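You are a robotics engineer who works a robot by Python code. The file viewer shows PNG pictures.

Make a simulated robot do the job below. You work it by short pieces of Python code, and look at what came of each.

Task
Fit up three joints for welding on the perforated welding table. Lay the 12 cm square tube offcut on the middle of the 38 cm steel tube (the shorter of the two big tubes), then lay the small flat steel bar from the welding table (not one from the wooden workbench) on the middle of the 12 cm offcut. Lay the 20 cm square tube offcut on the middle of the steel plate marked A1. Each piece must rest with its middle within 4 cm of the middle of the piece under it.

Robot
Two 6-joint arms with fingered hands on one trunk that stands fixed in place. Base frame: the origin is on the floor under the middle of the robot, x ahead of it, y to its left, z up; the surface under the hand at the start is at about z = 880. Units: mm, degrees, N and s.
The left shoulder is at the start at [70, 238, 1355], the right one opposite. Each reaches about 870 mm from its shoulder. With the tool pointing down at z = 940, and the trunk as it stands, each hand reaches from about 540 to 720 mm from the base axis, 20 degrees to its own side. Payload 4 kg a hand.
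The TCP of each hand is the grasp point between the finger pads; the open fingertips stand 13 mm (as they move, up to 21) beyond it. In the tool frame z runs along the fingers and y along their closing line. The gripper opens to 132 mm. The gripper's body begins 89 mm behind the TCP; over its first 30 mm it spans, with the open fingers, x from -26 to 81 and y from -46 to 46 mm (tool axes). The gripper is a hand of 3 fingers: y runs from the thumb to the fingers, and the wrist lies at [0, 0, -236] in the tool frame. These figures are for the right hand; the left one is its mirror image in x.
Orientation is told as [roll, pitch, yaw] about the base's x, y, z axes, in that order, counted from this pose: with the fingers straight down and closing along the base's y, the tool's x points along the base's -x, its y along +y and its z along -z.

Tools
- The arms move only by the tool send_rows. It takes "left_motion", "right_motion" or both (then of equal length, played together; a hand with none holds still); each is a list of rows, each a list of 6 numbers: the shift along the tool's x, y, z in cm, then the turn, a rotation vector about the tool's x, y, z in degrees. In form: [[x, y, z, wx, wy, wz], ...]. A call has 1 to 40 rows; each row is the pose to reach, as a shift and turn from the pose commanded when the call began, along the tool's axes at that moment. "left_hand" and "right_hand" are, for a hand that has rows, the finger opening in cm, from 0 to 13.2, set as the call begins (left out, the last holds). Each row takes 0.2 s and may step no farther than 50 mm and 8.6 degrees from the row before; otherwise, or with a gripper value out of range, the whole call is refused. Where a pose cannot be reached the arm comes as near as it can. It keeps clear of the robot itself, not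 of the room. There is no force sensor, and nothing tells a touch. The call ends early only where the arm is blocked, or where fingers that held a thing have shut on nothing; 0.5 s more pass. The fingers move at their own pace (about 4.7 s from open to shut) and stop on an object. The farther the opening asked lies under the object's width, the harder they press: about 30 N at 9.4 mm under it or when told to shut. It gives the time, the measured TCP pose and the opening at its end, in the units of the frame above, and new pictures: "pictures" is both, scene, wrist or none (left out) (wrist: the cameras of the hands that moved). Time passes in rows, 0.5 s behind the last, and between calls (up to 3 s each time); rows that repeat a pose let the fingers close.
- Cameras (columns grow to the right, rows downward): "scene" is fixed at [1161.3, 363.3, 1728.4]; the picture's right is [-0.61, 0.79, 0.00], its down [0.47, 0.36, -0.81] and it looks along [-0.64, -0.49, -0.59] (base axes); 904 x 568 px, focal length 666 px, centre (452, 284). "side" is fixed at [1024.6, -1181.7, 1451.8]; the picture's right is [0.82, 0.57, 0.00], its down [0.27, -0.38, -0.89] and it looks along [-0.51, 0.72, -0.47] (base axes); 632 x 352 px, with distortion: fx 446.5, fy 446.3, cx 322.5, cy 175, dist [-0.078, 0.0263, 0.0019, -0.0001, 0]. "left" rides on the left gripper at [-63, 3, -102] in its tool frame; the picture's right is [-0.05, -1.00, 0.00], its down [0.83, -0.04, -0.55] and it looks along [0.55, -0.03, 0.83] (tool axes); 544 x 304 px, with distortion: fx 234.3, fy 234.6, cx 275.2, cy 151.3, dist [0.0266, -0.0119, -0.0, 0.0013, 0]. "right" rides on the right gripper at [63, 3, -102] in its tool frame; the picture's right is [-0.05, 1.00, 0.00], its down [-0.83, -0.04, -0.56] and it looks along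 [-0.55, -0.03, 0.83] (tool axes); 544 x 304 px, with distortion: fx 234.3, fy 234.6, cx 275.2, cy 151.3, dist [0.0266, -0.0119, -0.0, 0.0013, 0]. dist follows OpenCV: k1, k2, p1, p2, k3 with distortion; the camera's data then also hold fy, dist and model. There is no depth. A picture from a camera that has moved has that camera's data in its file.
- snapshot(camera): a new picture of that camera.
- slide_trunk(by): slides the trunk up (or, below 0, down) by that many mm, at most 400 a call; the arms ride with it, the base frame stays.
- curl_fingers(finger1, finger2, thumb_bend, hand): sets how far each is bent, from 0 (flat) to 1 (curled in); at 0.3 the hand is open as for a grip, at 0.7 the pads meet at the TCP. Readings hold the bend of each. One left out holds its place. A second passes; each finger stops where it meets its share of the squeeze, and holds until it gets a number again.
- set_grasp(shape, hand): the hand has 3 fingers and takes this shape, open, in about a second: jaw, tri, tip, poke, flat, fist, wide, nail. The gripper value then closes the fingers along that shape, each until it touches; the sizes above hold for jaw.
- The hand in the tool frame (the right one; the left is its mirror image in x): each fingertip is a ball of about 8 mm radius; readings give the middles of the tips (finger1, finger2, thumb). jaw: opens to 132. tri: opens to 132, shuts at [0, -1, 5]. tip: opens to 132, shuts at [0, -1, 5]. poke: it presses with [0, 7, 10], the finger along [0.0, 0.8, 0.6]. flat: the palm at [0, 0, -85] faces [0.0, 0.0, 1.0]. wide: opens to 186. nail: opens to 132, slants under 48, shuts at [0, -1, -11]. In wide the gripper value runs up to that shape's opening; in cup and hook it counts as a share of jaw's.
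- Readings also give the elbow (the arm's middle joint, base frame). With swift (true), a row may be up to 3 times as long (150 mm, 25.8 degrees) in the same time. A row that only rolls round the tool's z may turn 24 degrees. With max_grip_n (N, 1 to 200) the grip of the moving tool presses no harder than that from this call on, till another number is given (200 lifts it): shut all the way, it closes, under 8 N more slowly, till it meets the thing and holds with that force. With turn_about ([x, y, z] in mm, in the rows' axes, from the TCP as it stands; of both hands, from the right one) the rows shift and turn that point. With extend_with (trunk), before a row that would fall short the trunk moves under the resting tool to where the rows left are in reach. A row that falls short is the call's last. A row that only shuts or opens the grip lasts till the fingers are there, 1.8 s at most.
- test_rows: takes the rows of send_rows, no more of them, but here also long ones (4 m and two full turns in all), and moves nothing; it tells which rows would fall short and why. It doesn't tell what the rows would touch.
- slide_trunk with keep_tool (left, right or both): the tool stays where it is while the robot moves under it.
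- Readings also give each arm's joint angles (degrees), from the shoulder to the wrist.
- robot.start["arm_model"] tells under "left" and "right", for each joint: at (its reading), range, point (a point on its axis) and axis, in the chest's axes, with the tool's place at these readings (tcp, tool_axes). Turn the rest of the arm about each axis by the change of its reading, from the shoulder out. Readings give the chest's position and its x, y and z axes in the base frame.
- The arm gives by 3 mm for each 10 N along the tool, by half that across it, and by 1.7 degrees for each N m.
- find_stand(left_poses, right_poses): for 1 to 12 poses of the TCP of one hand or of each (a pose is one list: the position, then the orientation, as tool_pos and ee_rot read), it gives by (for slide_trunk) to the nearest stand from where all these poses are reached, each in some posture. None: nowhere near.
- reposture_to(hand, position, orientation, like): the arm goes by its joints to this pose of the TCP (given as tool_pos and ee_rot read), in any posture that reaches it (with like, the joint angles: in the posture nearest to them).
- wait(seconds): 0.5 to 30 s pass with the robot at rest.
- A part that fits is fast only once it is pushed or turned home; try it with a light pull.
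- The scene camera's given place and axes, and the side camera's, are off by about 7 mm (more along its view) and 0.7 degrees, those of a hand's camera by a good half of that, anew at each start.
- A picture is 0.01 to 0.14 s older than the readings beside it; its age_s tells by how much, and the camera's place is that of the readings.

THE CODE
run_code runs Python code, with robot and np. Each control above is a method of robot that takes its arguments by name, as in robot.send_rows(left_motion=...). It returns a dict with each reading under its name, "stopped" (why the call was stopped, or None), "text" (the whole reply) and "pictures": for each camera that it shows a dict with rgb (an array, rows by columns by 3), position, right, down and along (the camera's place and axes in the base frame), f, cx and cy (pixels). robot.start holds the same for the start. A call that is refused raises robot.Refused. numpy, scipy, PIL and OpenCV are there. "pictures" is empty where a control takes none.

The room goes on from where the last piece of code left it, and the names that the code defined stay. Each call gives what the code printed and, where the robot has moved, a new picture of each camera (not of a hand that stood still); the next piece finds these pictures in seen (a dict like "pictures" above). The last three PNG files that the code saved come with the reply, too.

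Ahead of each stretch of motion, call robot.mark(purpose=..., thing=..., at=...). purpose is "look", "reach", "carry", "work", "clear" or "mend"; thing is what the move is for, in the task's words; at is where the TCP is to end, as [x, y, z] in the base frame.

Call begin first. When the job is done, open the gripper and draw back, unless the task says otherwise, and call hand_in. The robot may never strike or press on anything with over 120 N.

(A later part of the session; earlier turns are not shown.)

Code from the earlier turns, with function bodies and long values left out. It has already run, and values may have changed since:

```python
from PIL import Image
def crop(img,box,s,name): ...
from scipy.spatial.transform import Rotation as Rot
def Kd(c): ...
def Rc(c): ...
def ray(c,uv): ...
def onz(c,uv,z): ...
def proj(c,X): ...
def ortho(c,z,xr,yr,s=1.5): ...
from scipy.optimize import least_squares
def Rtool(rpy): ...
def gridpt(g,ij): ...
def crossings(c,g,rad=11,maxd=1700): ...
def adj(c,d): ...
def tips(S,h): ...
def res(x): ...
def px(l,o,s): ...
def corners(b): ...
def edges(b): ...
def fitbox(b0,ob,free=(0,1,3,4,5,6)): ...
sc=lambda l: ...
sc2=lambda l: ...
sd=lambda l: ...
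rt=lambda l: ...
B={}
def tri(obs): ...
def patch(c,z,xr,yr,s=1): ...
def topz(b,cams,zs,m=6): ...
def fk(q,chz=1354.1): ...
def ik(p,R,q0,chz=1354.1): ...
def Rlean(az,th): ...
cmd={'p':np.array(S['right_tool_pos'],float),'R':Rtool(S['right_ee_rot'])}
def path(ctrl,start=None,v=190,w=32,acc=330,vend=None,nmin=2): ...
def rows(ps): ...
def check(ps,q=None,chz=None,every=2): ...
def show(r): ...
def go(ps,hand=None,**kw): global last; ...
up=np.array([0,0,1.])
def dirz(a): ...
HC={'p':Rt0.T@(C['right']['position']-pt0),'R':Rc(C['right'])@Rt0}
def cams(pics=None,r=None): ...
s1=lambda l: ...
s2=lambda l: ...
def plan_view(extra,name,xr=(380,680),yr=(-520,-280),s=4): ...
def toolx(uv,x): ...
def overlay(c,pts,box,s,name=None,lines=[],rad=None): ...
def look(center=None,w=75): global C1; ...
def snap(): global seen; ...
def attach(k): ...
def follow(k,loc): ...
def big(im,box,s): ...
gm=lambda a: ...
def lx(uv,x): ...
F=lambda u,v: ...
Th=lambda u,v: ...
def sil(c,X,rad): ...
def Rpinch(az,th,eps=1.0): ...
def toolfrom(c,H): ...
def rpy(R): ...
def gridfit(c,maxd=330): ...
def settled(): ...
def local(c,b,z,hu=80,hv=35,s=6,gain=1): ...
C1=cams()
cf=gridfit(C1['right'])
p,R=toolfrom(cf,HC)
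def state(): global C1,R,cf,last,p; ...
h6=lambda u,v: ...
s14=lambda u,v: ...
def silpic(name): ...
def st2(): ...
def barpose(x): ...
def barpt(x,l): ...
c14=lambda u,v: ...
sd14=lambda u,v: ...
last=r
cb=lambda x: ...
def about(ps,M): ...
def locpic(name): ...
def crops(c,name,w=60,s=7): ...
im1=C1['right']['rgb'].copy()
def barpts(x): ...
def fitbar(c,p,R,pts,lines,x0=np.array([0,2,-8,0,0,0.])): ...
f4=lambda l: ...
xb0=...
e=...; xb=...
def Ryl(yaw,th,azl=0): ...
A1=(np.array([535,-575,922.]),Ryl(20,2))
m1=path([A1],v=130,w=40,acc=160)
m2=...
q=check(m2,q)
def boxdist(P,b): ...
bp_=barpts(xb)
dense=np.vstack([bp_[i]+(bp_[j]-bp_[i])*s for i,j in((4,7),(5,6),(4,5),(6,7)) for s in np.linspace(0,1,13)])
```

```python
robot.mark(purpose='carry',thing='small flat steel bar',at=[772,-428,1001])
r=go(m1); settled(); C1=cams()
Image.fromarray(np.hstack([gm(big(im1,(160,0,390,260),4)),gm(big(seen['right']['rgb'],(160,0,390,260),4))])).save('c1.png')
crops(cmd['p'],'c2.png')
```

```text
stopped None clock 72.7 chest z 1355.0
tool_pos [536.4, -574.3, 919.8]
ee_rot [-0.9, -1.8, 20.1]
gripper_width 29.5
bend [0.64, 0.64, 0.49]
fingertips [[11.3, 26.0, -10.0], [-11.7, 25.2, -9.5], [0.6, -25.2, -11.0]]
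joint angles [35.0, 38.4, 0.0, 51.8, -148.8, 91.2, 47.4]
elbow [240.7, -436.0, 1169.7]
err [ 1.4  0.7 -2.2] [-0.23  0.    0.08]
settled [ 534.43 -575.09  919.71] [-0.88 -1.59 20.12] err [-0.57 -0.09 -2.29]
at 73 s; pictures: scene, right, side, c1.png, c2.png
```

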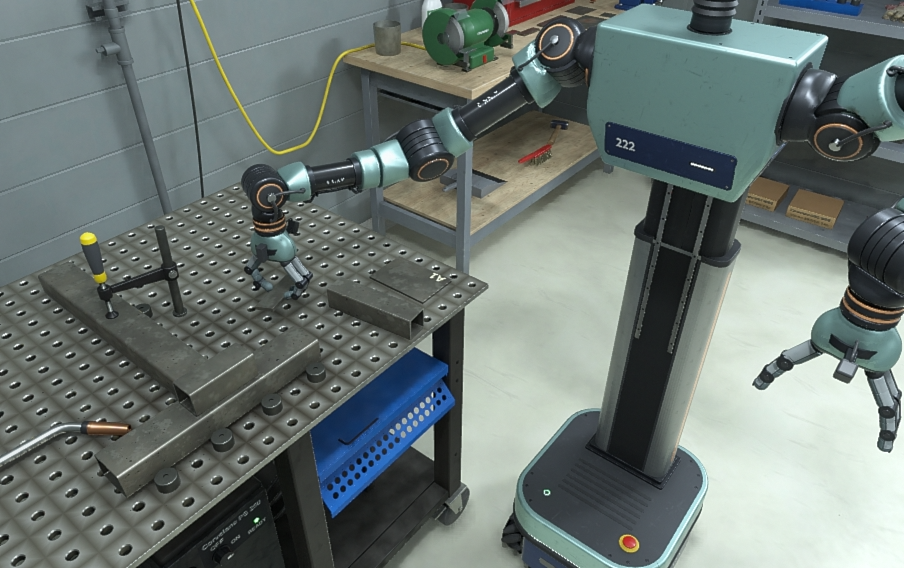

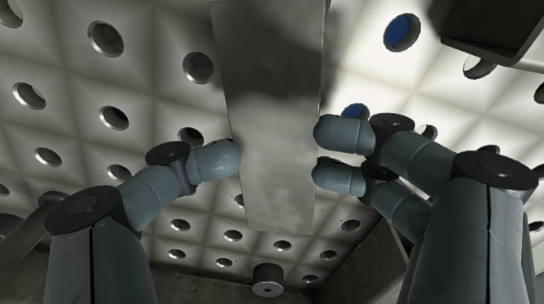

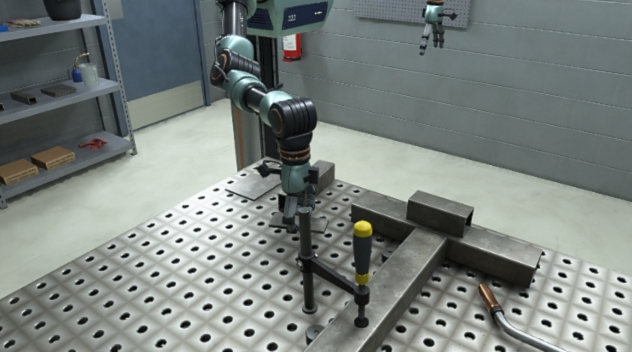

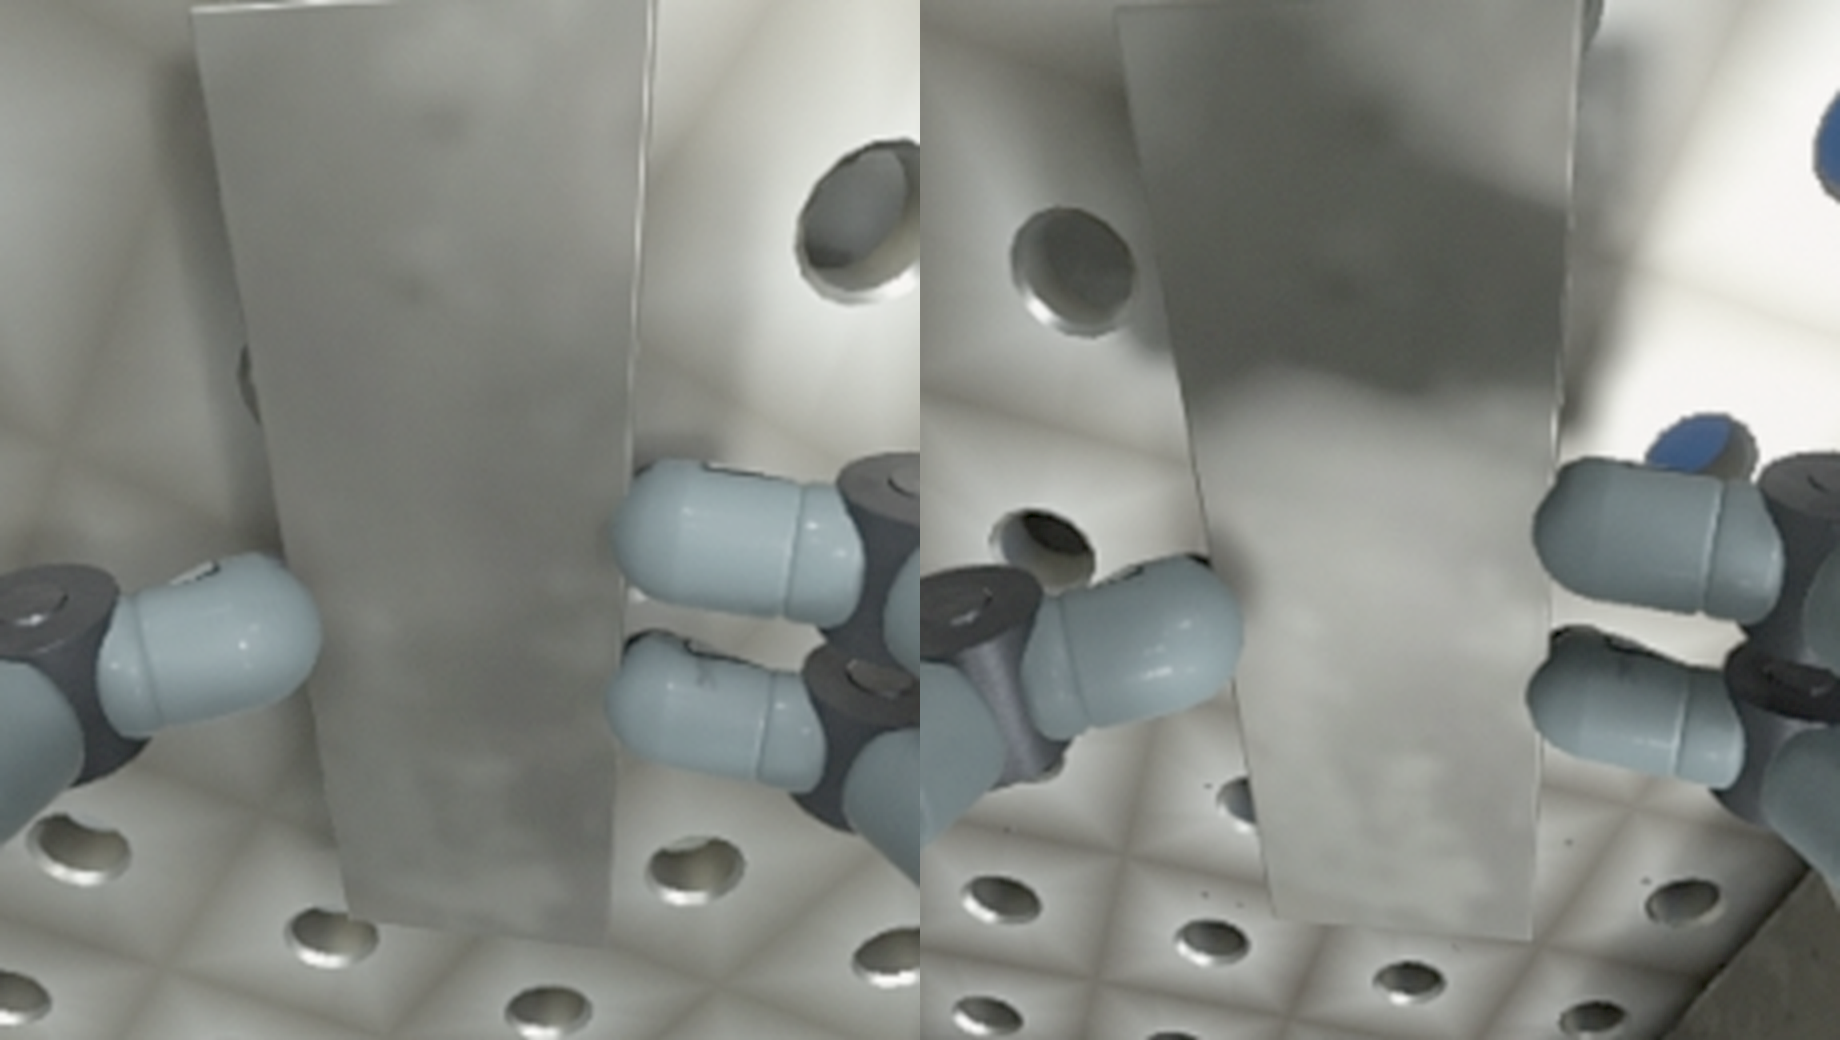

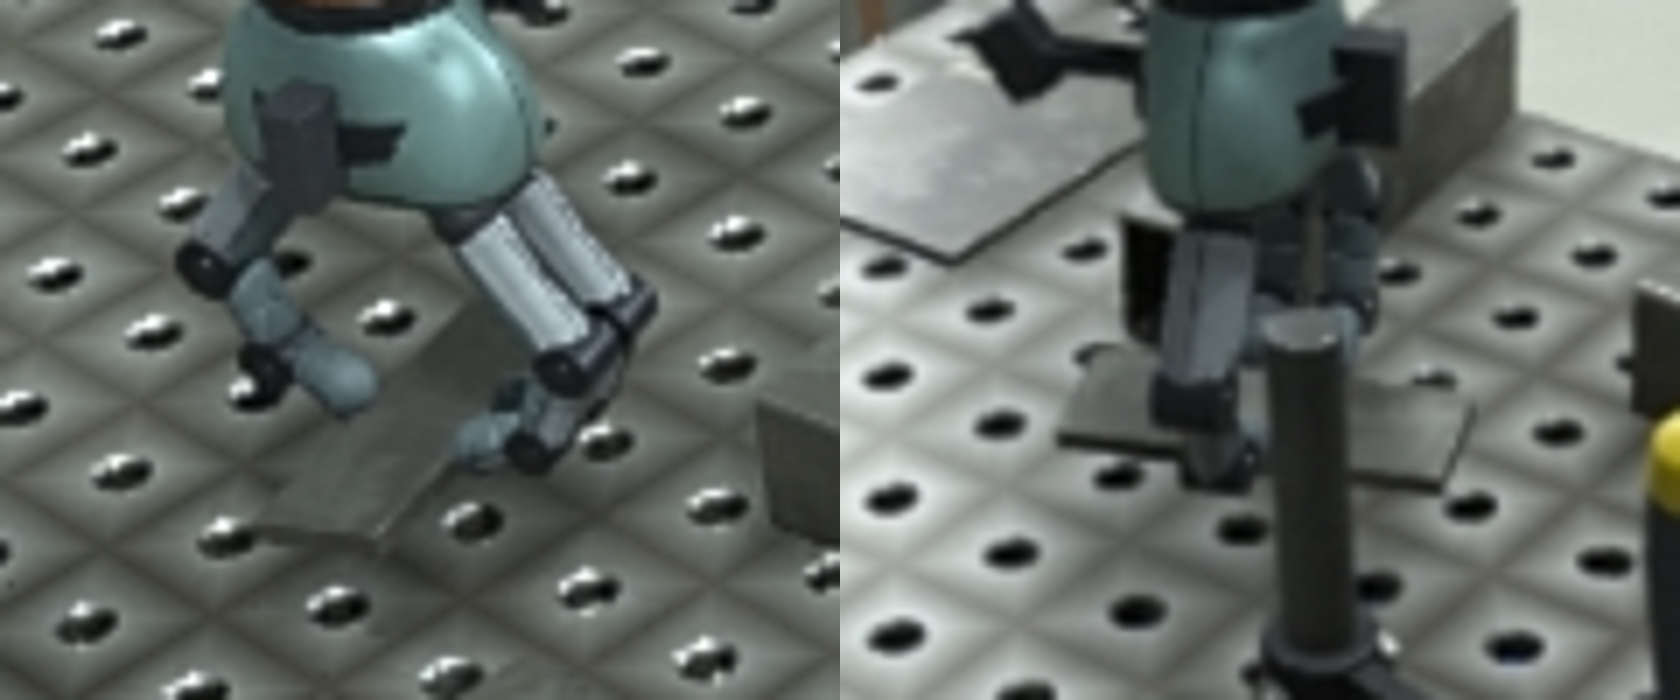

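```python
im2=seen['right']['rgb'].copy()
r=go(m2); settled(); C1=cams(); look()
Image.fromarray(np.hstack([gm(big(im2,(160,0,390,260),4)),gm(big(seen['right']['rgb'],(160,0,390,260),4))])).save('c4.png')
```

```text
stopped None clock 77.6 chest z 1353.1
tool_pos [771.4, -428.7, 1007.8]
ee_rot [-30.1, 0.0, 90.2]
gripper_width 29.0
bend [0.64, 0.64, 0.49]
fingertips [[11.3, 26.0, -10.0], [-11.7, 25.2, -9.5], [0.6, -25.2, -11.0]]
joint angles [58.2, 18.7, 0.0, 34.6, -161.8, 64.9, -17.0]
elbow [344.5, -340.8, 1220.3]
err [-0.6 -0.7 -2.2] [ 0.  -0.1  0.2]
settled [ 771.38 -429.49 1006.56] [-30.29   0.18  90.11] err [-0.62 -1.49 -3.44]
at 78 s; pictures: scene, right, side, c2.png, c3.png, c4.png
```

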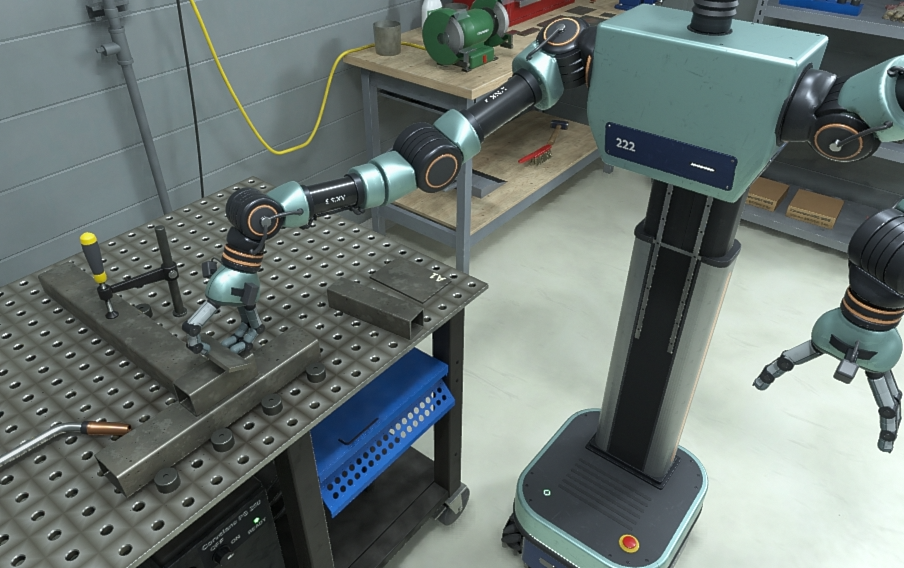

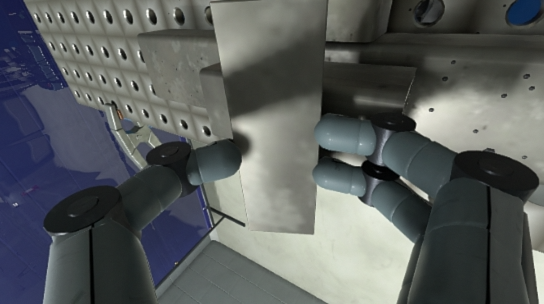

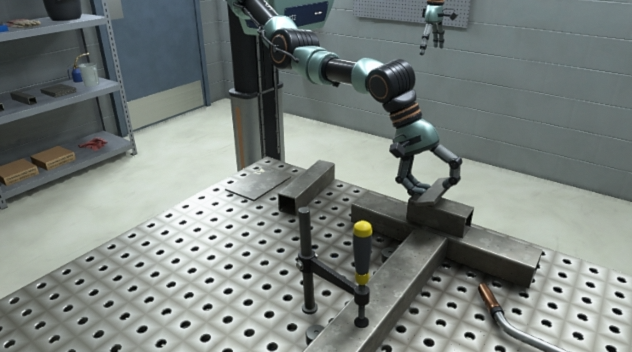

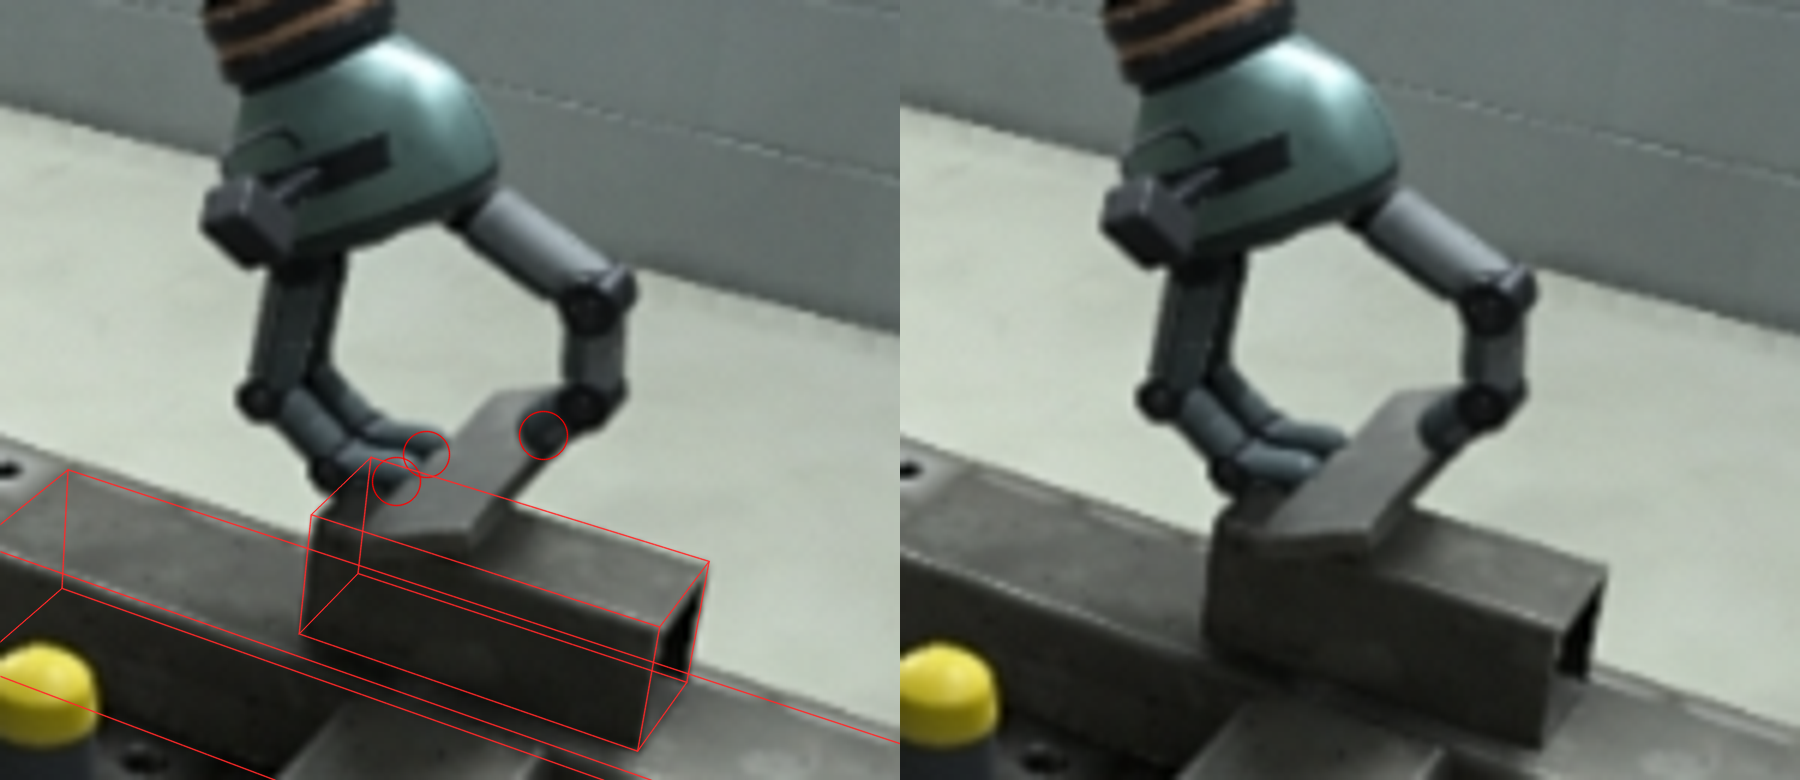

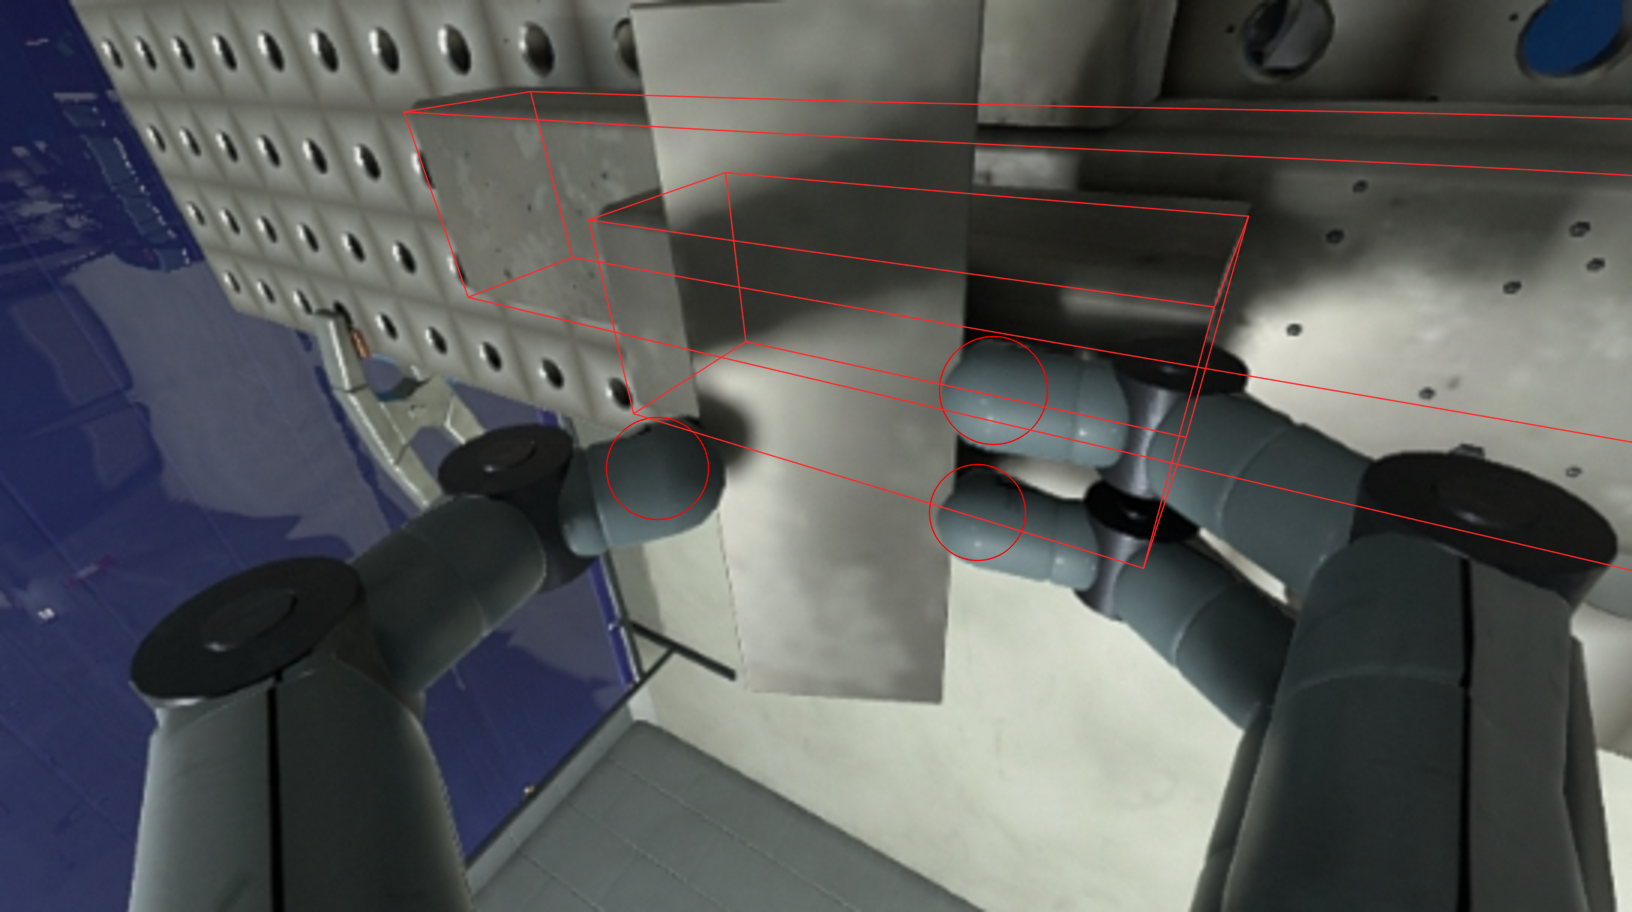

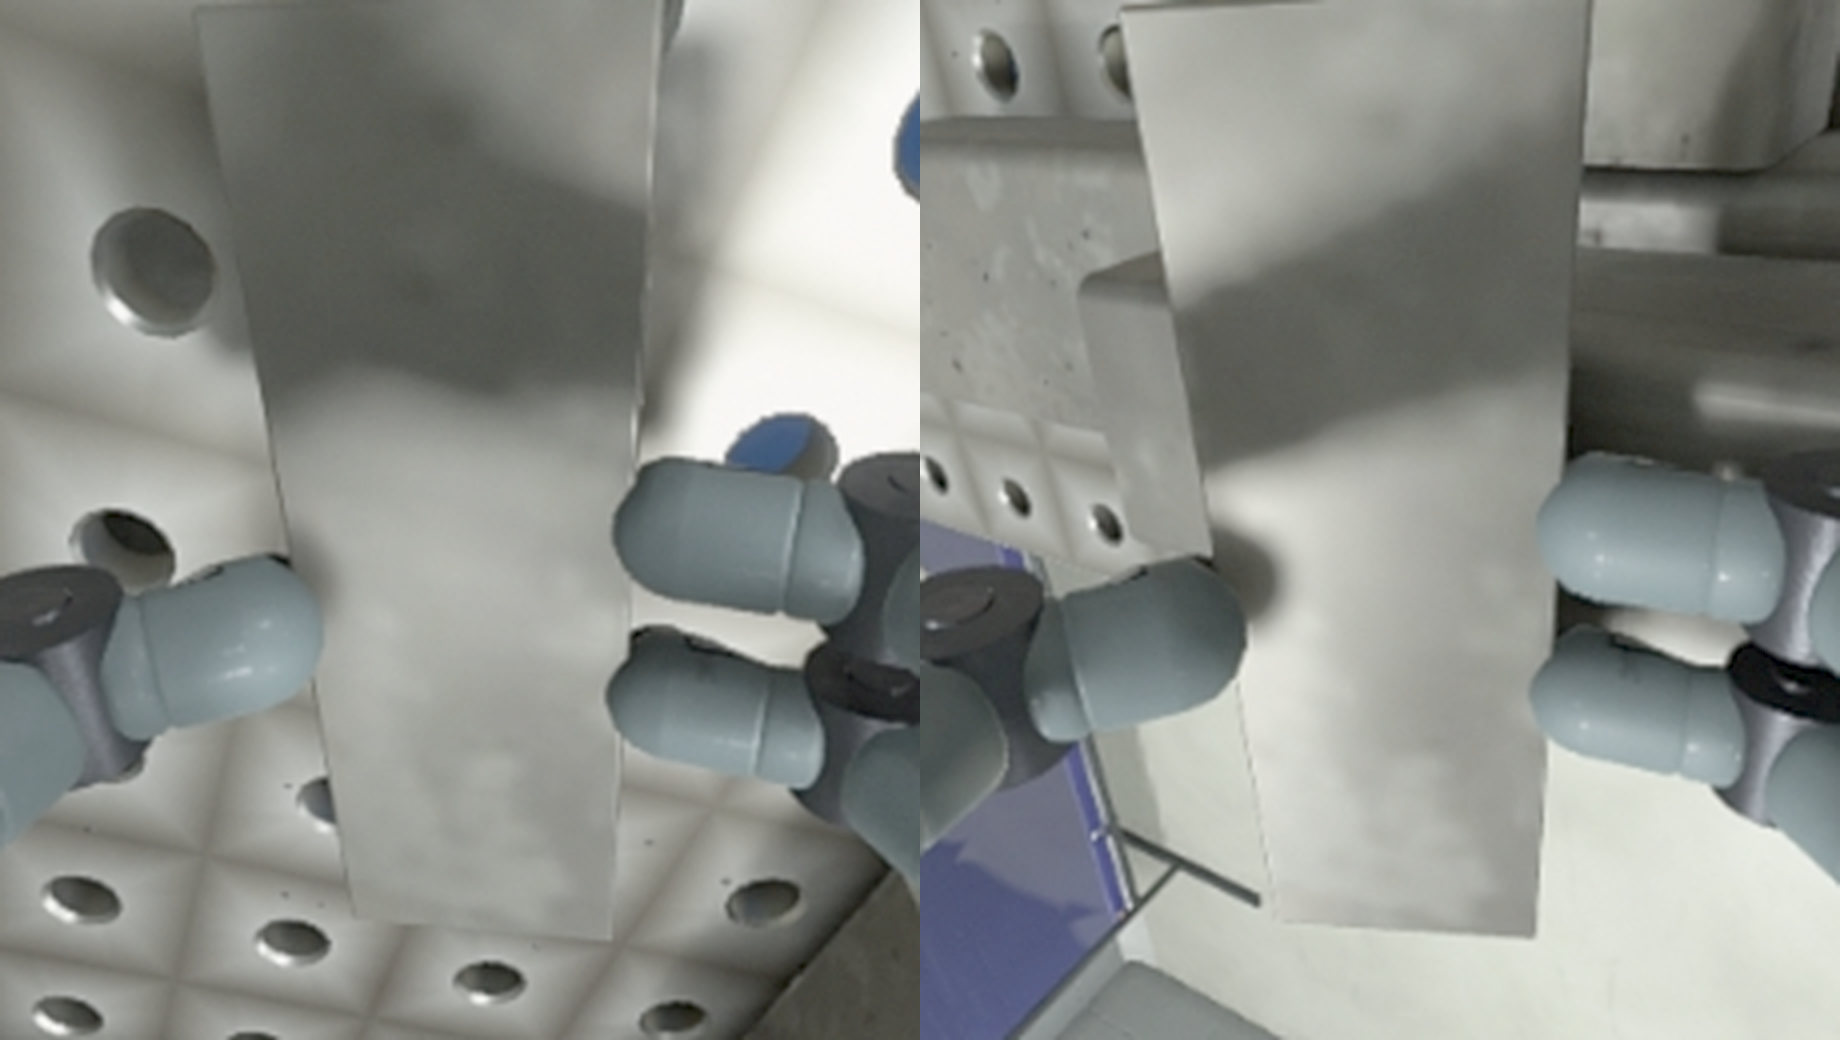

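```python
c=C1['right']; p=np.array(last['right_tool_pos']); R=Rtool(last['right_ee_rot'])
try:
    cf=gridfit(c); pg,Rg=toolfrom(cf,HC); print('grid',pg,rpy(Rg))
except Exception as e: print(e)
xb,e=fitbar(c,p,R,[(0,f4((202,10))),(3,f4((358,921))),(2,f4((615,937)))],[((1,2),f4((672,0))),((1,2),f4((650,340))),((0,1),f4((400,2)))]); print(xb,e)
print((p+barpts(xb)@R.T).round(1))
rr=ray(c,rt([(1181,367),(1112,362),(1250,378)]))@R; K=HC['p']+rr*((20.5-HC['p'][0])/rr[:,0])[:,None]; print(K,p+K@R.T)
print(tips(last,'right'))
print(onz(c,rt([(603,212),(638,410),(1222,300)]),986.5))
for dx,th in((0,30),(3,31)):
    print(robot.test_rows(right_motion=rows([(np.array([772+dx,-428,1005.]),Ryl(90,th))]))['text'])
```

```text
too many indices for array: array is 1-dimensional, but 2 were indexed
[ 0.24  1.81 -3.86 -5.87 -0.14  0.06] [ 0.02  0.28  0.02  0.01 -0.12 -0.    0.02  0.04  0.4 ]
[[ 784.4 -489.5 1020.7]
 [ 748.4 -489.6 1004.4]
 [ 748.1 -369.9 1004.3]
 [ 784.1 -369.8 1020.7]
 [ 787.6 -489.5 1013.6]
 [ 751.6 -489.6  997.3]
 [ 751.4 -369.9  997.2]
 [ 787.3 -369.8 1013.6]]
[[ 20.5   45.29 -23.06]
 [ 20.5   37.8  -20.91]
 [ 20.5   51.69 -26.57]] [[ 720.68 -450.1  1003.69]
 [ 728.23 -450.08 1005.62]
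 [ 713.38 -450.12 1003.5 ]]
[[ 743.91 -440.86 1002.11]
 [ 744.8  -417.86 1002.01]
 [ 787.59 -429.99 1028.77]]
[[ 835.21 -453.96  986.5 ]
 [ 838.23 -405.71  986.5 ]
 [ 718.75 -452.74  986.5 ]]
every row is in reach
right fingertips at the last pose, as now bent (base frame): [[745.0, -440.0, 999.0], [745.0, -416.0, 999.0], [787.0, -428.0, 1025.0]]
every row is in reach
right fingertips at the last pose, as now bent (base frame): [[748.0, -440.0, 999.0], [748.0, -416.0, 998.0], [790.0, -428.0, 1025.0]]
at 78 s; pictures: scene, side
```

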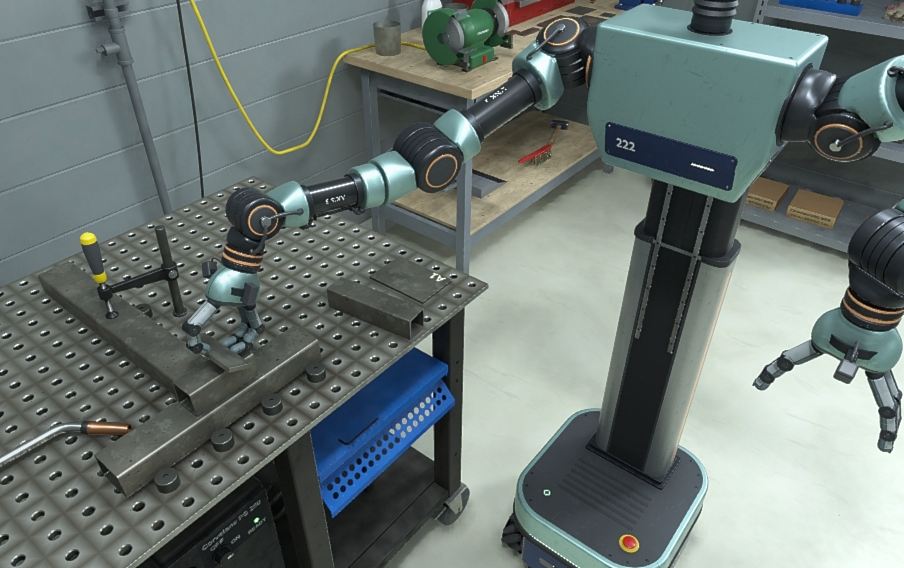

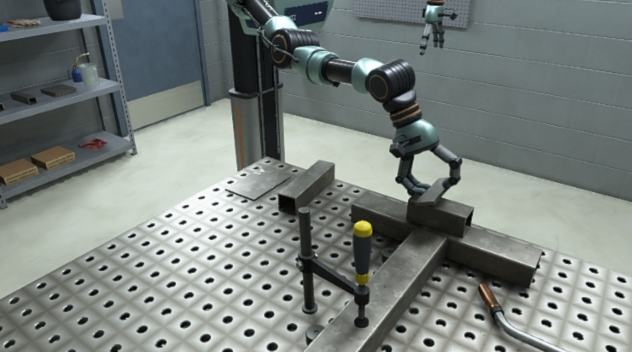

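```python
m=path([(np.array([772,-428,1003.]),Ryl(90,30))],v=25,acc=80)
t=robot.test_rows(right_motion=rows(m))['text']; assert 'every row is in reach' in t, t
r=go(m)
robot.mark(purpose='clear',thing='small flat steel bar',at=[745,-428,1050])
r=go([(cmd['p'],cmd['R'])],hand=4.4); settled()
B['bar'][:4]=[771,-428,986.5,90]; look()
```

```text
stopped None clock 78.6 chest z 1354.0
tool_pos [771.5, -427.6, 1002.6]
ee_rot [-30.1, 0.0, 90.2]
gripper_width 29.2
bend [0.64, 0.64, 0.49]
fingertips [[11.3, 26.0, -10.0], [-11.7, 25.2, -9.5], [0.6, -25.2, -11.0]]
joint angles [58.3, 18.5, 0.0, 33.5, -161.8, 63.9, -17.3]
elbow [343.7, -339.5, 1220.2]
err [-0.5  0.4 -0.4] [ 0.  -0.1  0.2]
stopped None clock 80.3 chest z 1354.0
tool_pos [770.6, -427.7, 1001.4]
ee_rot [-30.0, 0.0, 90.2]
gripper_width 44.8
bend [0.59, 0.58, 0.42]
fingertips [[12.4, 32.4, -11.3], [-12.2, 33.2, -10.4], [-0.2, -30.7, -12.3]]
joint angles [58.6, 18.5, 0.0, 32.8, -161.9, 63.7, -17.4]
elbow [343.4, -337.4, 1221.8]
err [-1.4  0.3 -1.6] [-0.   0.   0.2]
settled [ 770.64 -428.85 1001.44] [-29.96   0.19  90.07] err [-1.36 -0.85 -1.56]
at 80 s; pictures: scene, right, side, c1.png, c2.png, c3.png
```

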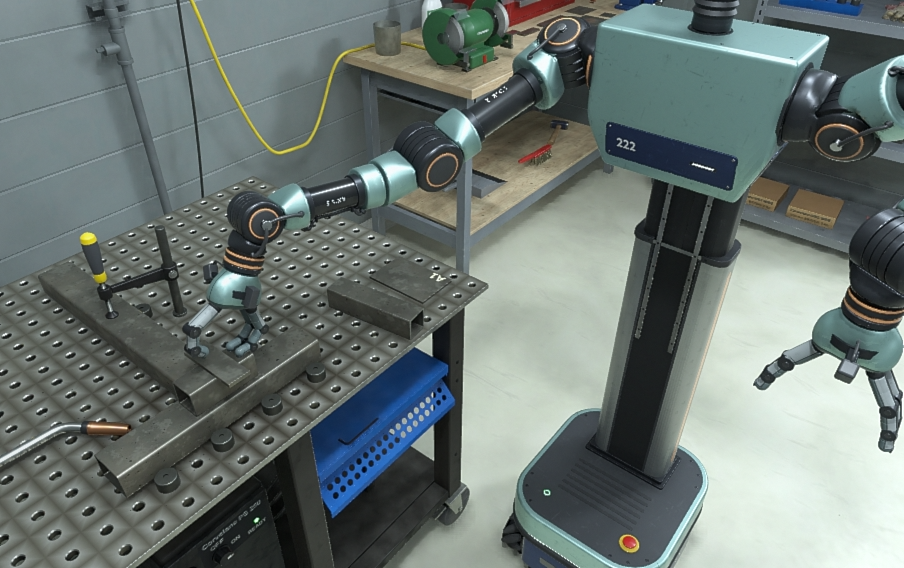

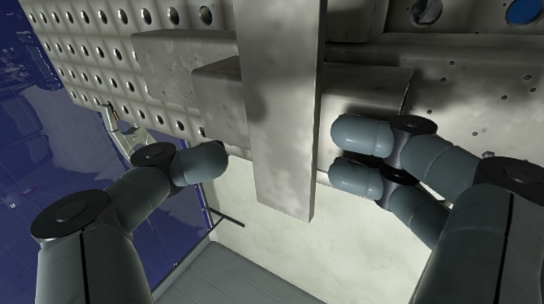

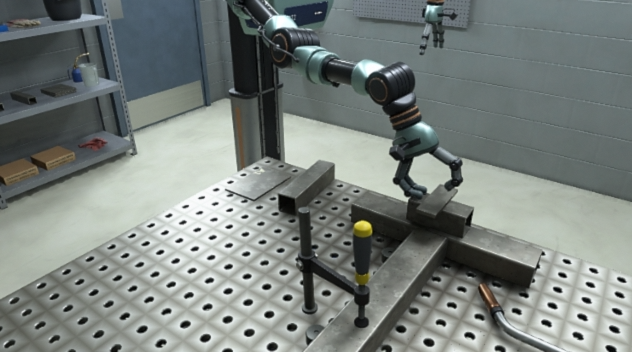

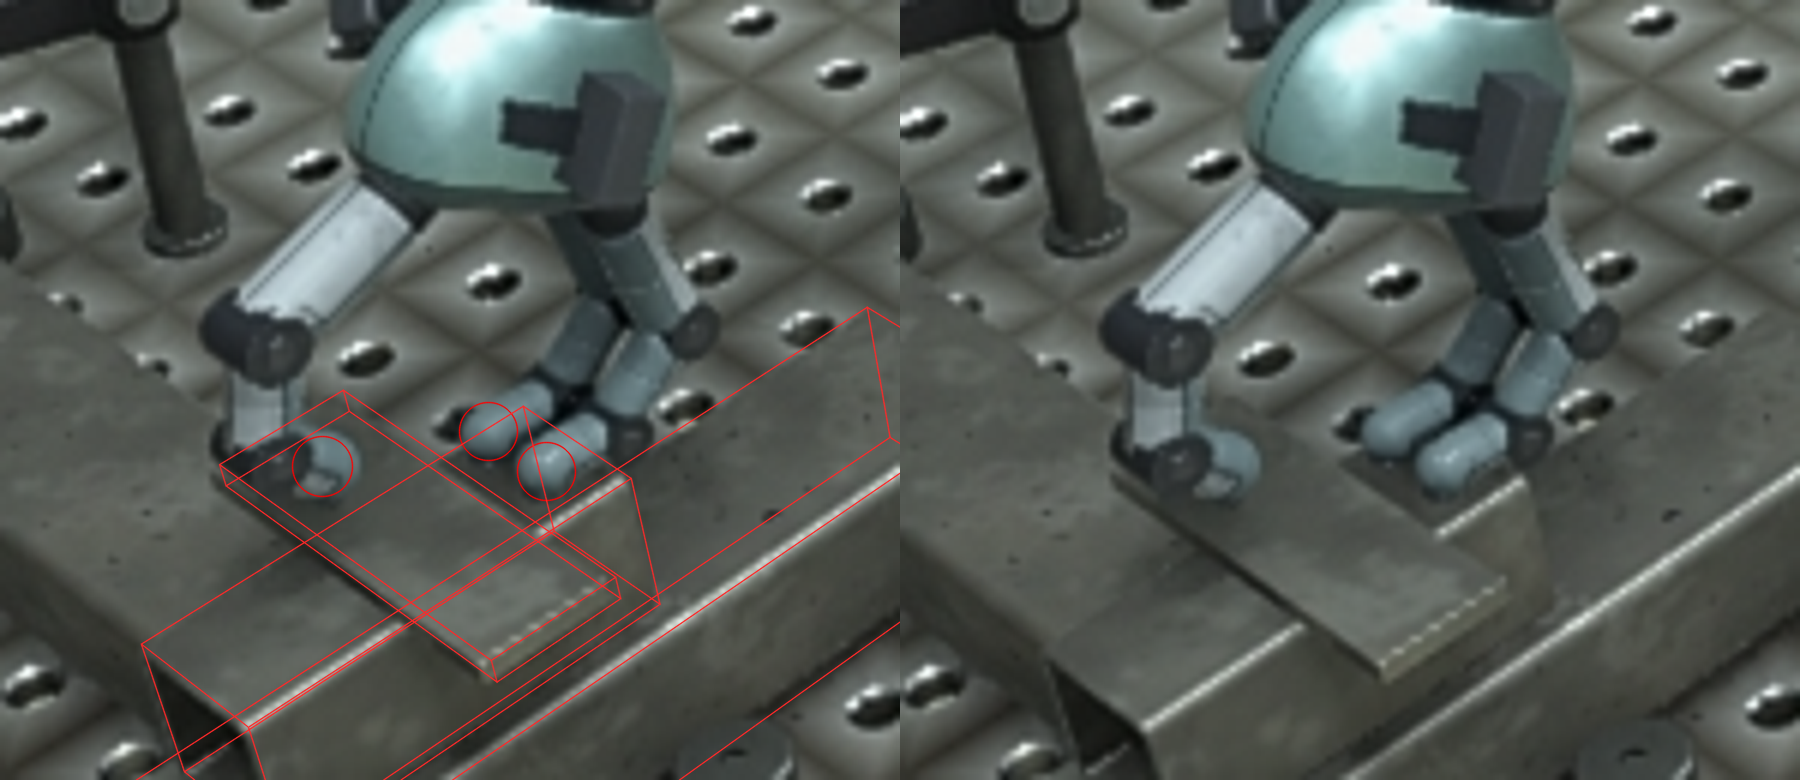

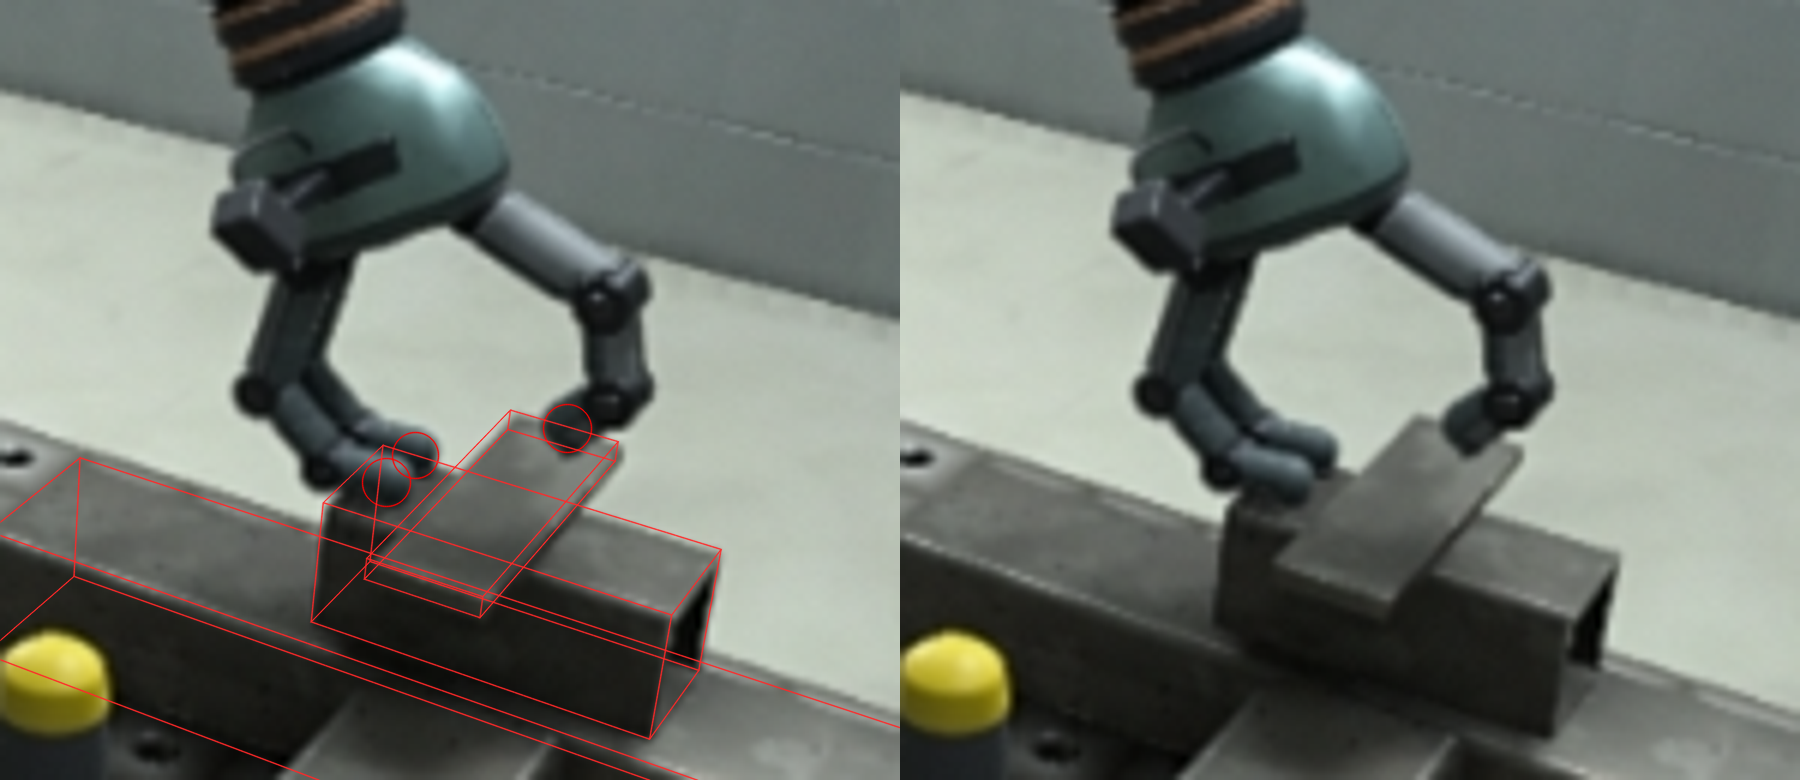

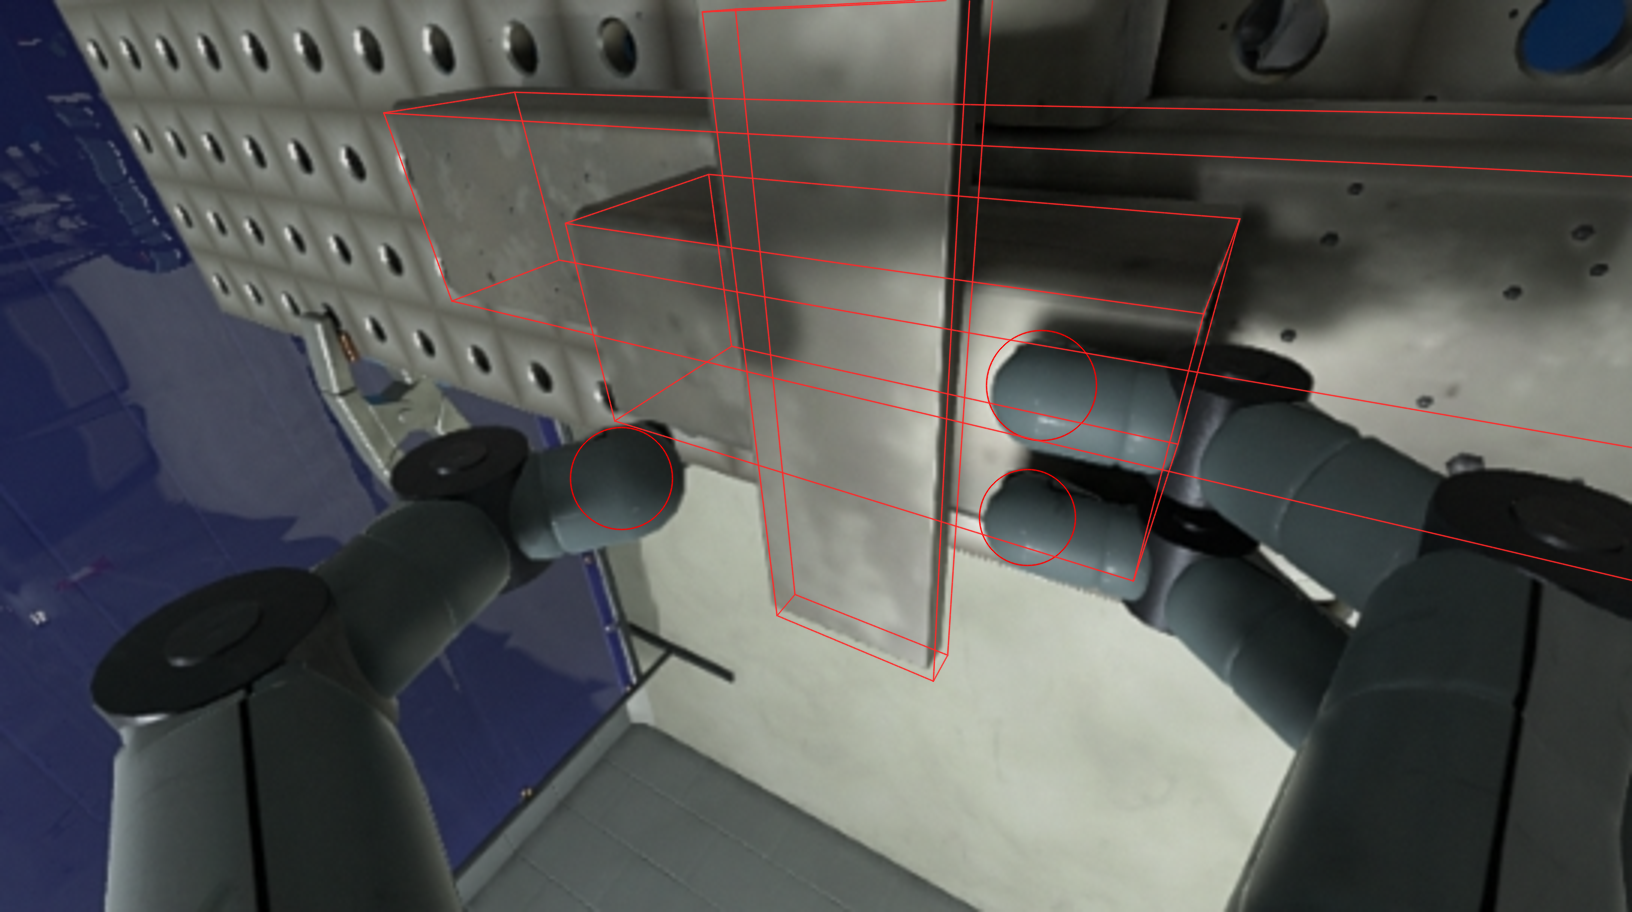

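```python
B['bar'][:2]=[772,-429]
look(center=np.array([370,-420,900.]),w=90)
o=B['o20']; pl=B['plate']
for th in(-12,):
    Ro=Rlean(o[3],th); Rp=Rlean(pl[3],th)
    pa=np.r_[o[:2],972.]; pg=np.r_[o[:2],912.]; pp=np.r_[pl[:2],918.5]
    mA=path([(cmd['p']+[-10,0,35],cmd['R']),(np.array([640,-420,1030.]),Ryl(93,16,-10)),(np.array([480,-410,995.]),Ryl(97,11,-70)),(pa,Ro)],v=190,w=32,acc=300)
    mB=path([(pg,Ro)],start=mA[-1],v=60)
    mC=path([(pg+[0,0,36],Ro),(pp+[0,0,30],Rp),(pp,Rp)],start=mB[-1],v=110,acc=160,vend=60)
    mD=path([(pp+[0,10,45],Rp),(pp+[50,80,110],Rp)],start=mC[-1])
    q=None
    for m in(mA,mB,mC,mD): print('--',len(m)); q=check(m,q)
    print(robot.test_rows(right_motion=rows(mA+mB+mC+mD)[:40])['text'])
```

```text
-- 13
0 [ 769. -428. 1010.] [  59.   18.    0.   33. -162.   65.  -17.] 0.0 elbow [ 347. -339. 1226.] R 627.0
2 [ 731. -426. 1033.] [  51.   20.    0.   53. -162.   80.  -13.] 0.0 elbow [ 323. -349. 1189.] R 596.0
4 [ 659. -421. 1030.] [  41.   23.    0.   71. -162.   95.  -10.] 0.0 elbow [ 289. -361. 1153.] R 552.0
6 [ 588. -417. 1018.] [  32.   25.    0.   86. -161.  106.   -8.] 0.0 elbow [ 249. -373. 1124.] R 506.0
8 [ 517. -412. 1002.] [  22.   28.    0.   99. -160.  113.   -6.] 0.0 elbow [ 202. -387. 1102.] R 459.0
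9 [ 483. -411.  992.] [  16.   30.    0.  105. -159.  115.   -4.] 1.3 elbow [ 176. -395. 1094.] R 436.0
10 [ 457. -409.  982.] [  11.   31.    0.  109. -158.  115.   -2.] 4.1 elbow [ 152. -404. 1092.] R 419.0
11 [ 441. -409.  975.] [   8.   32.    0.  111. -157.  115.   -1.] 4.0 elbow [ 138. -409. 1090.] R 410.0
12 [ 435. -408.  972.] [   7.   33.    0.  112. -157.  115.   -1.] 3.6 elbow [ 133. -410. 1090.] R 407.0
-- 6
0 [ 435. -408.  964.] [   7.   31.    0.  111. -159.  115.   -2.] 0.0 elbow [ 134. -403. 1086.] R 410.0
2 [ 435. -408.  942.] [   6.   30.    0.  109. -161.  112.   -3.] 0.0 elbow [ 128. -395. 1080.] R 420.0
4 [ 435. -408.  919.] [   4.   28.    0.  106. -163.  108.   -4.] 0.0 elbow [ 122. -387. 1074.] R 430.0
5 [ 435. -408.  912.] [   4.   27.    0.  105. -164.  107.   -4.] 0.0 elbow [ 121. -385. 1073.] R 433.0
-- 14
0 [ 435. -409.  917.] [   4.   28.    0.  106. -163.  108.   -4.] 0.0 elbow [ 121. -387. 1074.] R 431.0
2 [ 419. -412.  938.] [   2.   32.    0.  111. -158.  111.    0.] 0.0 elbow [ 111. -409. 1085.] R 409.0
4 [ 379. -420.  948.] [  -6.   43.    0.  119. -147.  108.   11.] 0.0 elbow [  76. -457. 1119.] R 376.0
6 [ 343. -428.  947.] [ -16.   57.    0.  124. -137.   98.   24.] 0.0 elbow [  49. -506. 1178.] R 352.0
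8 [ 315. -434.  942.] [ -28.   72.    0.  127. -130.   85.   36.] 0.0 elbow [  51. -543. 1255.] R 337.0
10 [ 299. -437.  931.] [ -37.   83.    0.  128. -128.   73.   44.] 0.0 elbow [  72. -556. 1307.] R 334.0
12 [ 296. -438.  921.] [ -35.   77.    0.  127. -132.   77.   40.] 0.0 elbow [  52. -549. 1277.] R 338.0
13 [ 296. -438.  918.] [ -35.   75.    0.  127. -133.   78.   39.] 0.0 elbow [  48. -547. 1269.] R 340.0
-- 7
0 [ 296. -436.  926.] [ -36.   80.    0.  128. -130.   76.   43.] 0.0 elbow [  61. -553. 1291.] R 334.0
1 [ 299. -429.  943.] [ -38.   90.    0.  130. -126.   71.   49.] 0.9 elbow [  94. -558. 1336.] R 324.0
2 [ 308. -413.  968.] [ -28.   79.    0.  133. -126.   84.   44.] 0.0 elbow [  69. -552. 1288.] R 310.0
4 [ 334. -374. 1013.] [  -8.   53.    0.  135. -134.  115.   32.] 5.3 elbow [  71. -492. 1157.] R 296.0
5 [ 343. -362. 1024.] [  -7.   54.    0.  136. -132.  115.   33.] 15.5 elbow [  78. -496. 1163.] R 292.0
6 [ 346. -358. 1028.] [  -6.   54.    0.  137. -131.  115.   34.] 19.4 elbow [  80. -497. 1164.] R 291.0
right hand would fall short: row 35 (row 35: the arm can't take that pose from this posture; short by 4.0 mm and 0.0 degrees; another posture of the arm reaches the last pose; with extend_with the robot looks for a place from which the rows are in reach)
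right fingertips at the last pose, as now bent (base frame): [[313.0, -368.0, 1038.0], [312.0, -344.0, 1033.0], [376.0, -355.0, 1037.0]]
at 80 s; pictures: scene, side, c1.png, c2.png, c3.png
```

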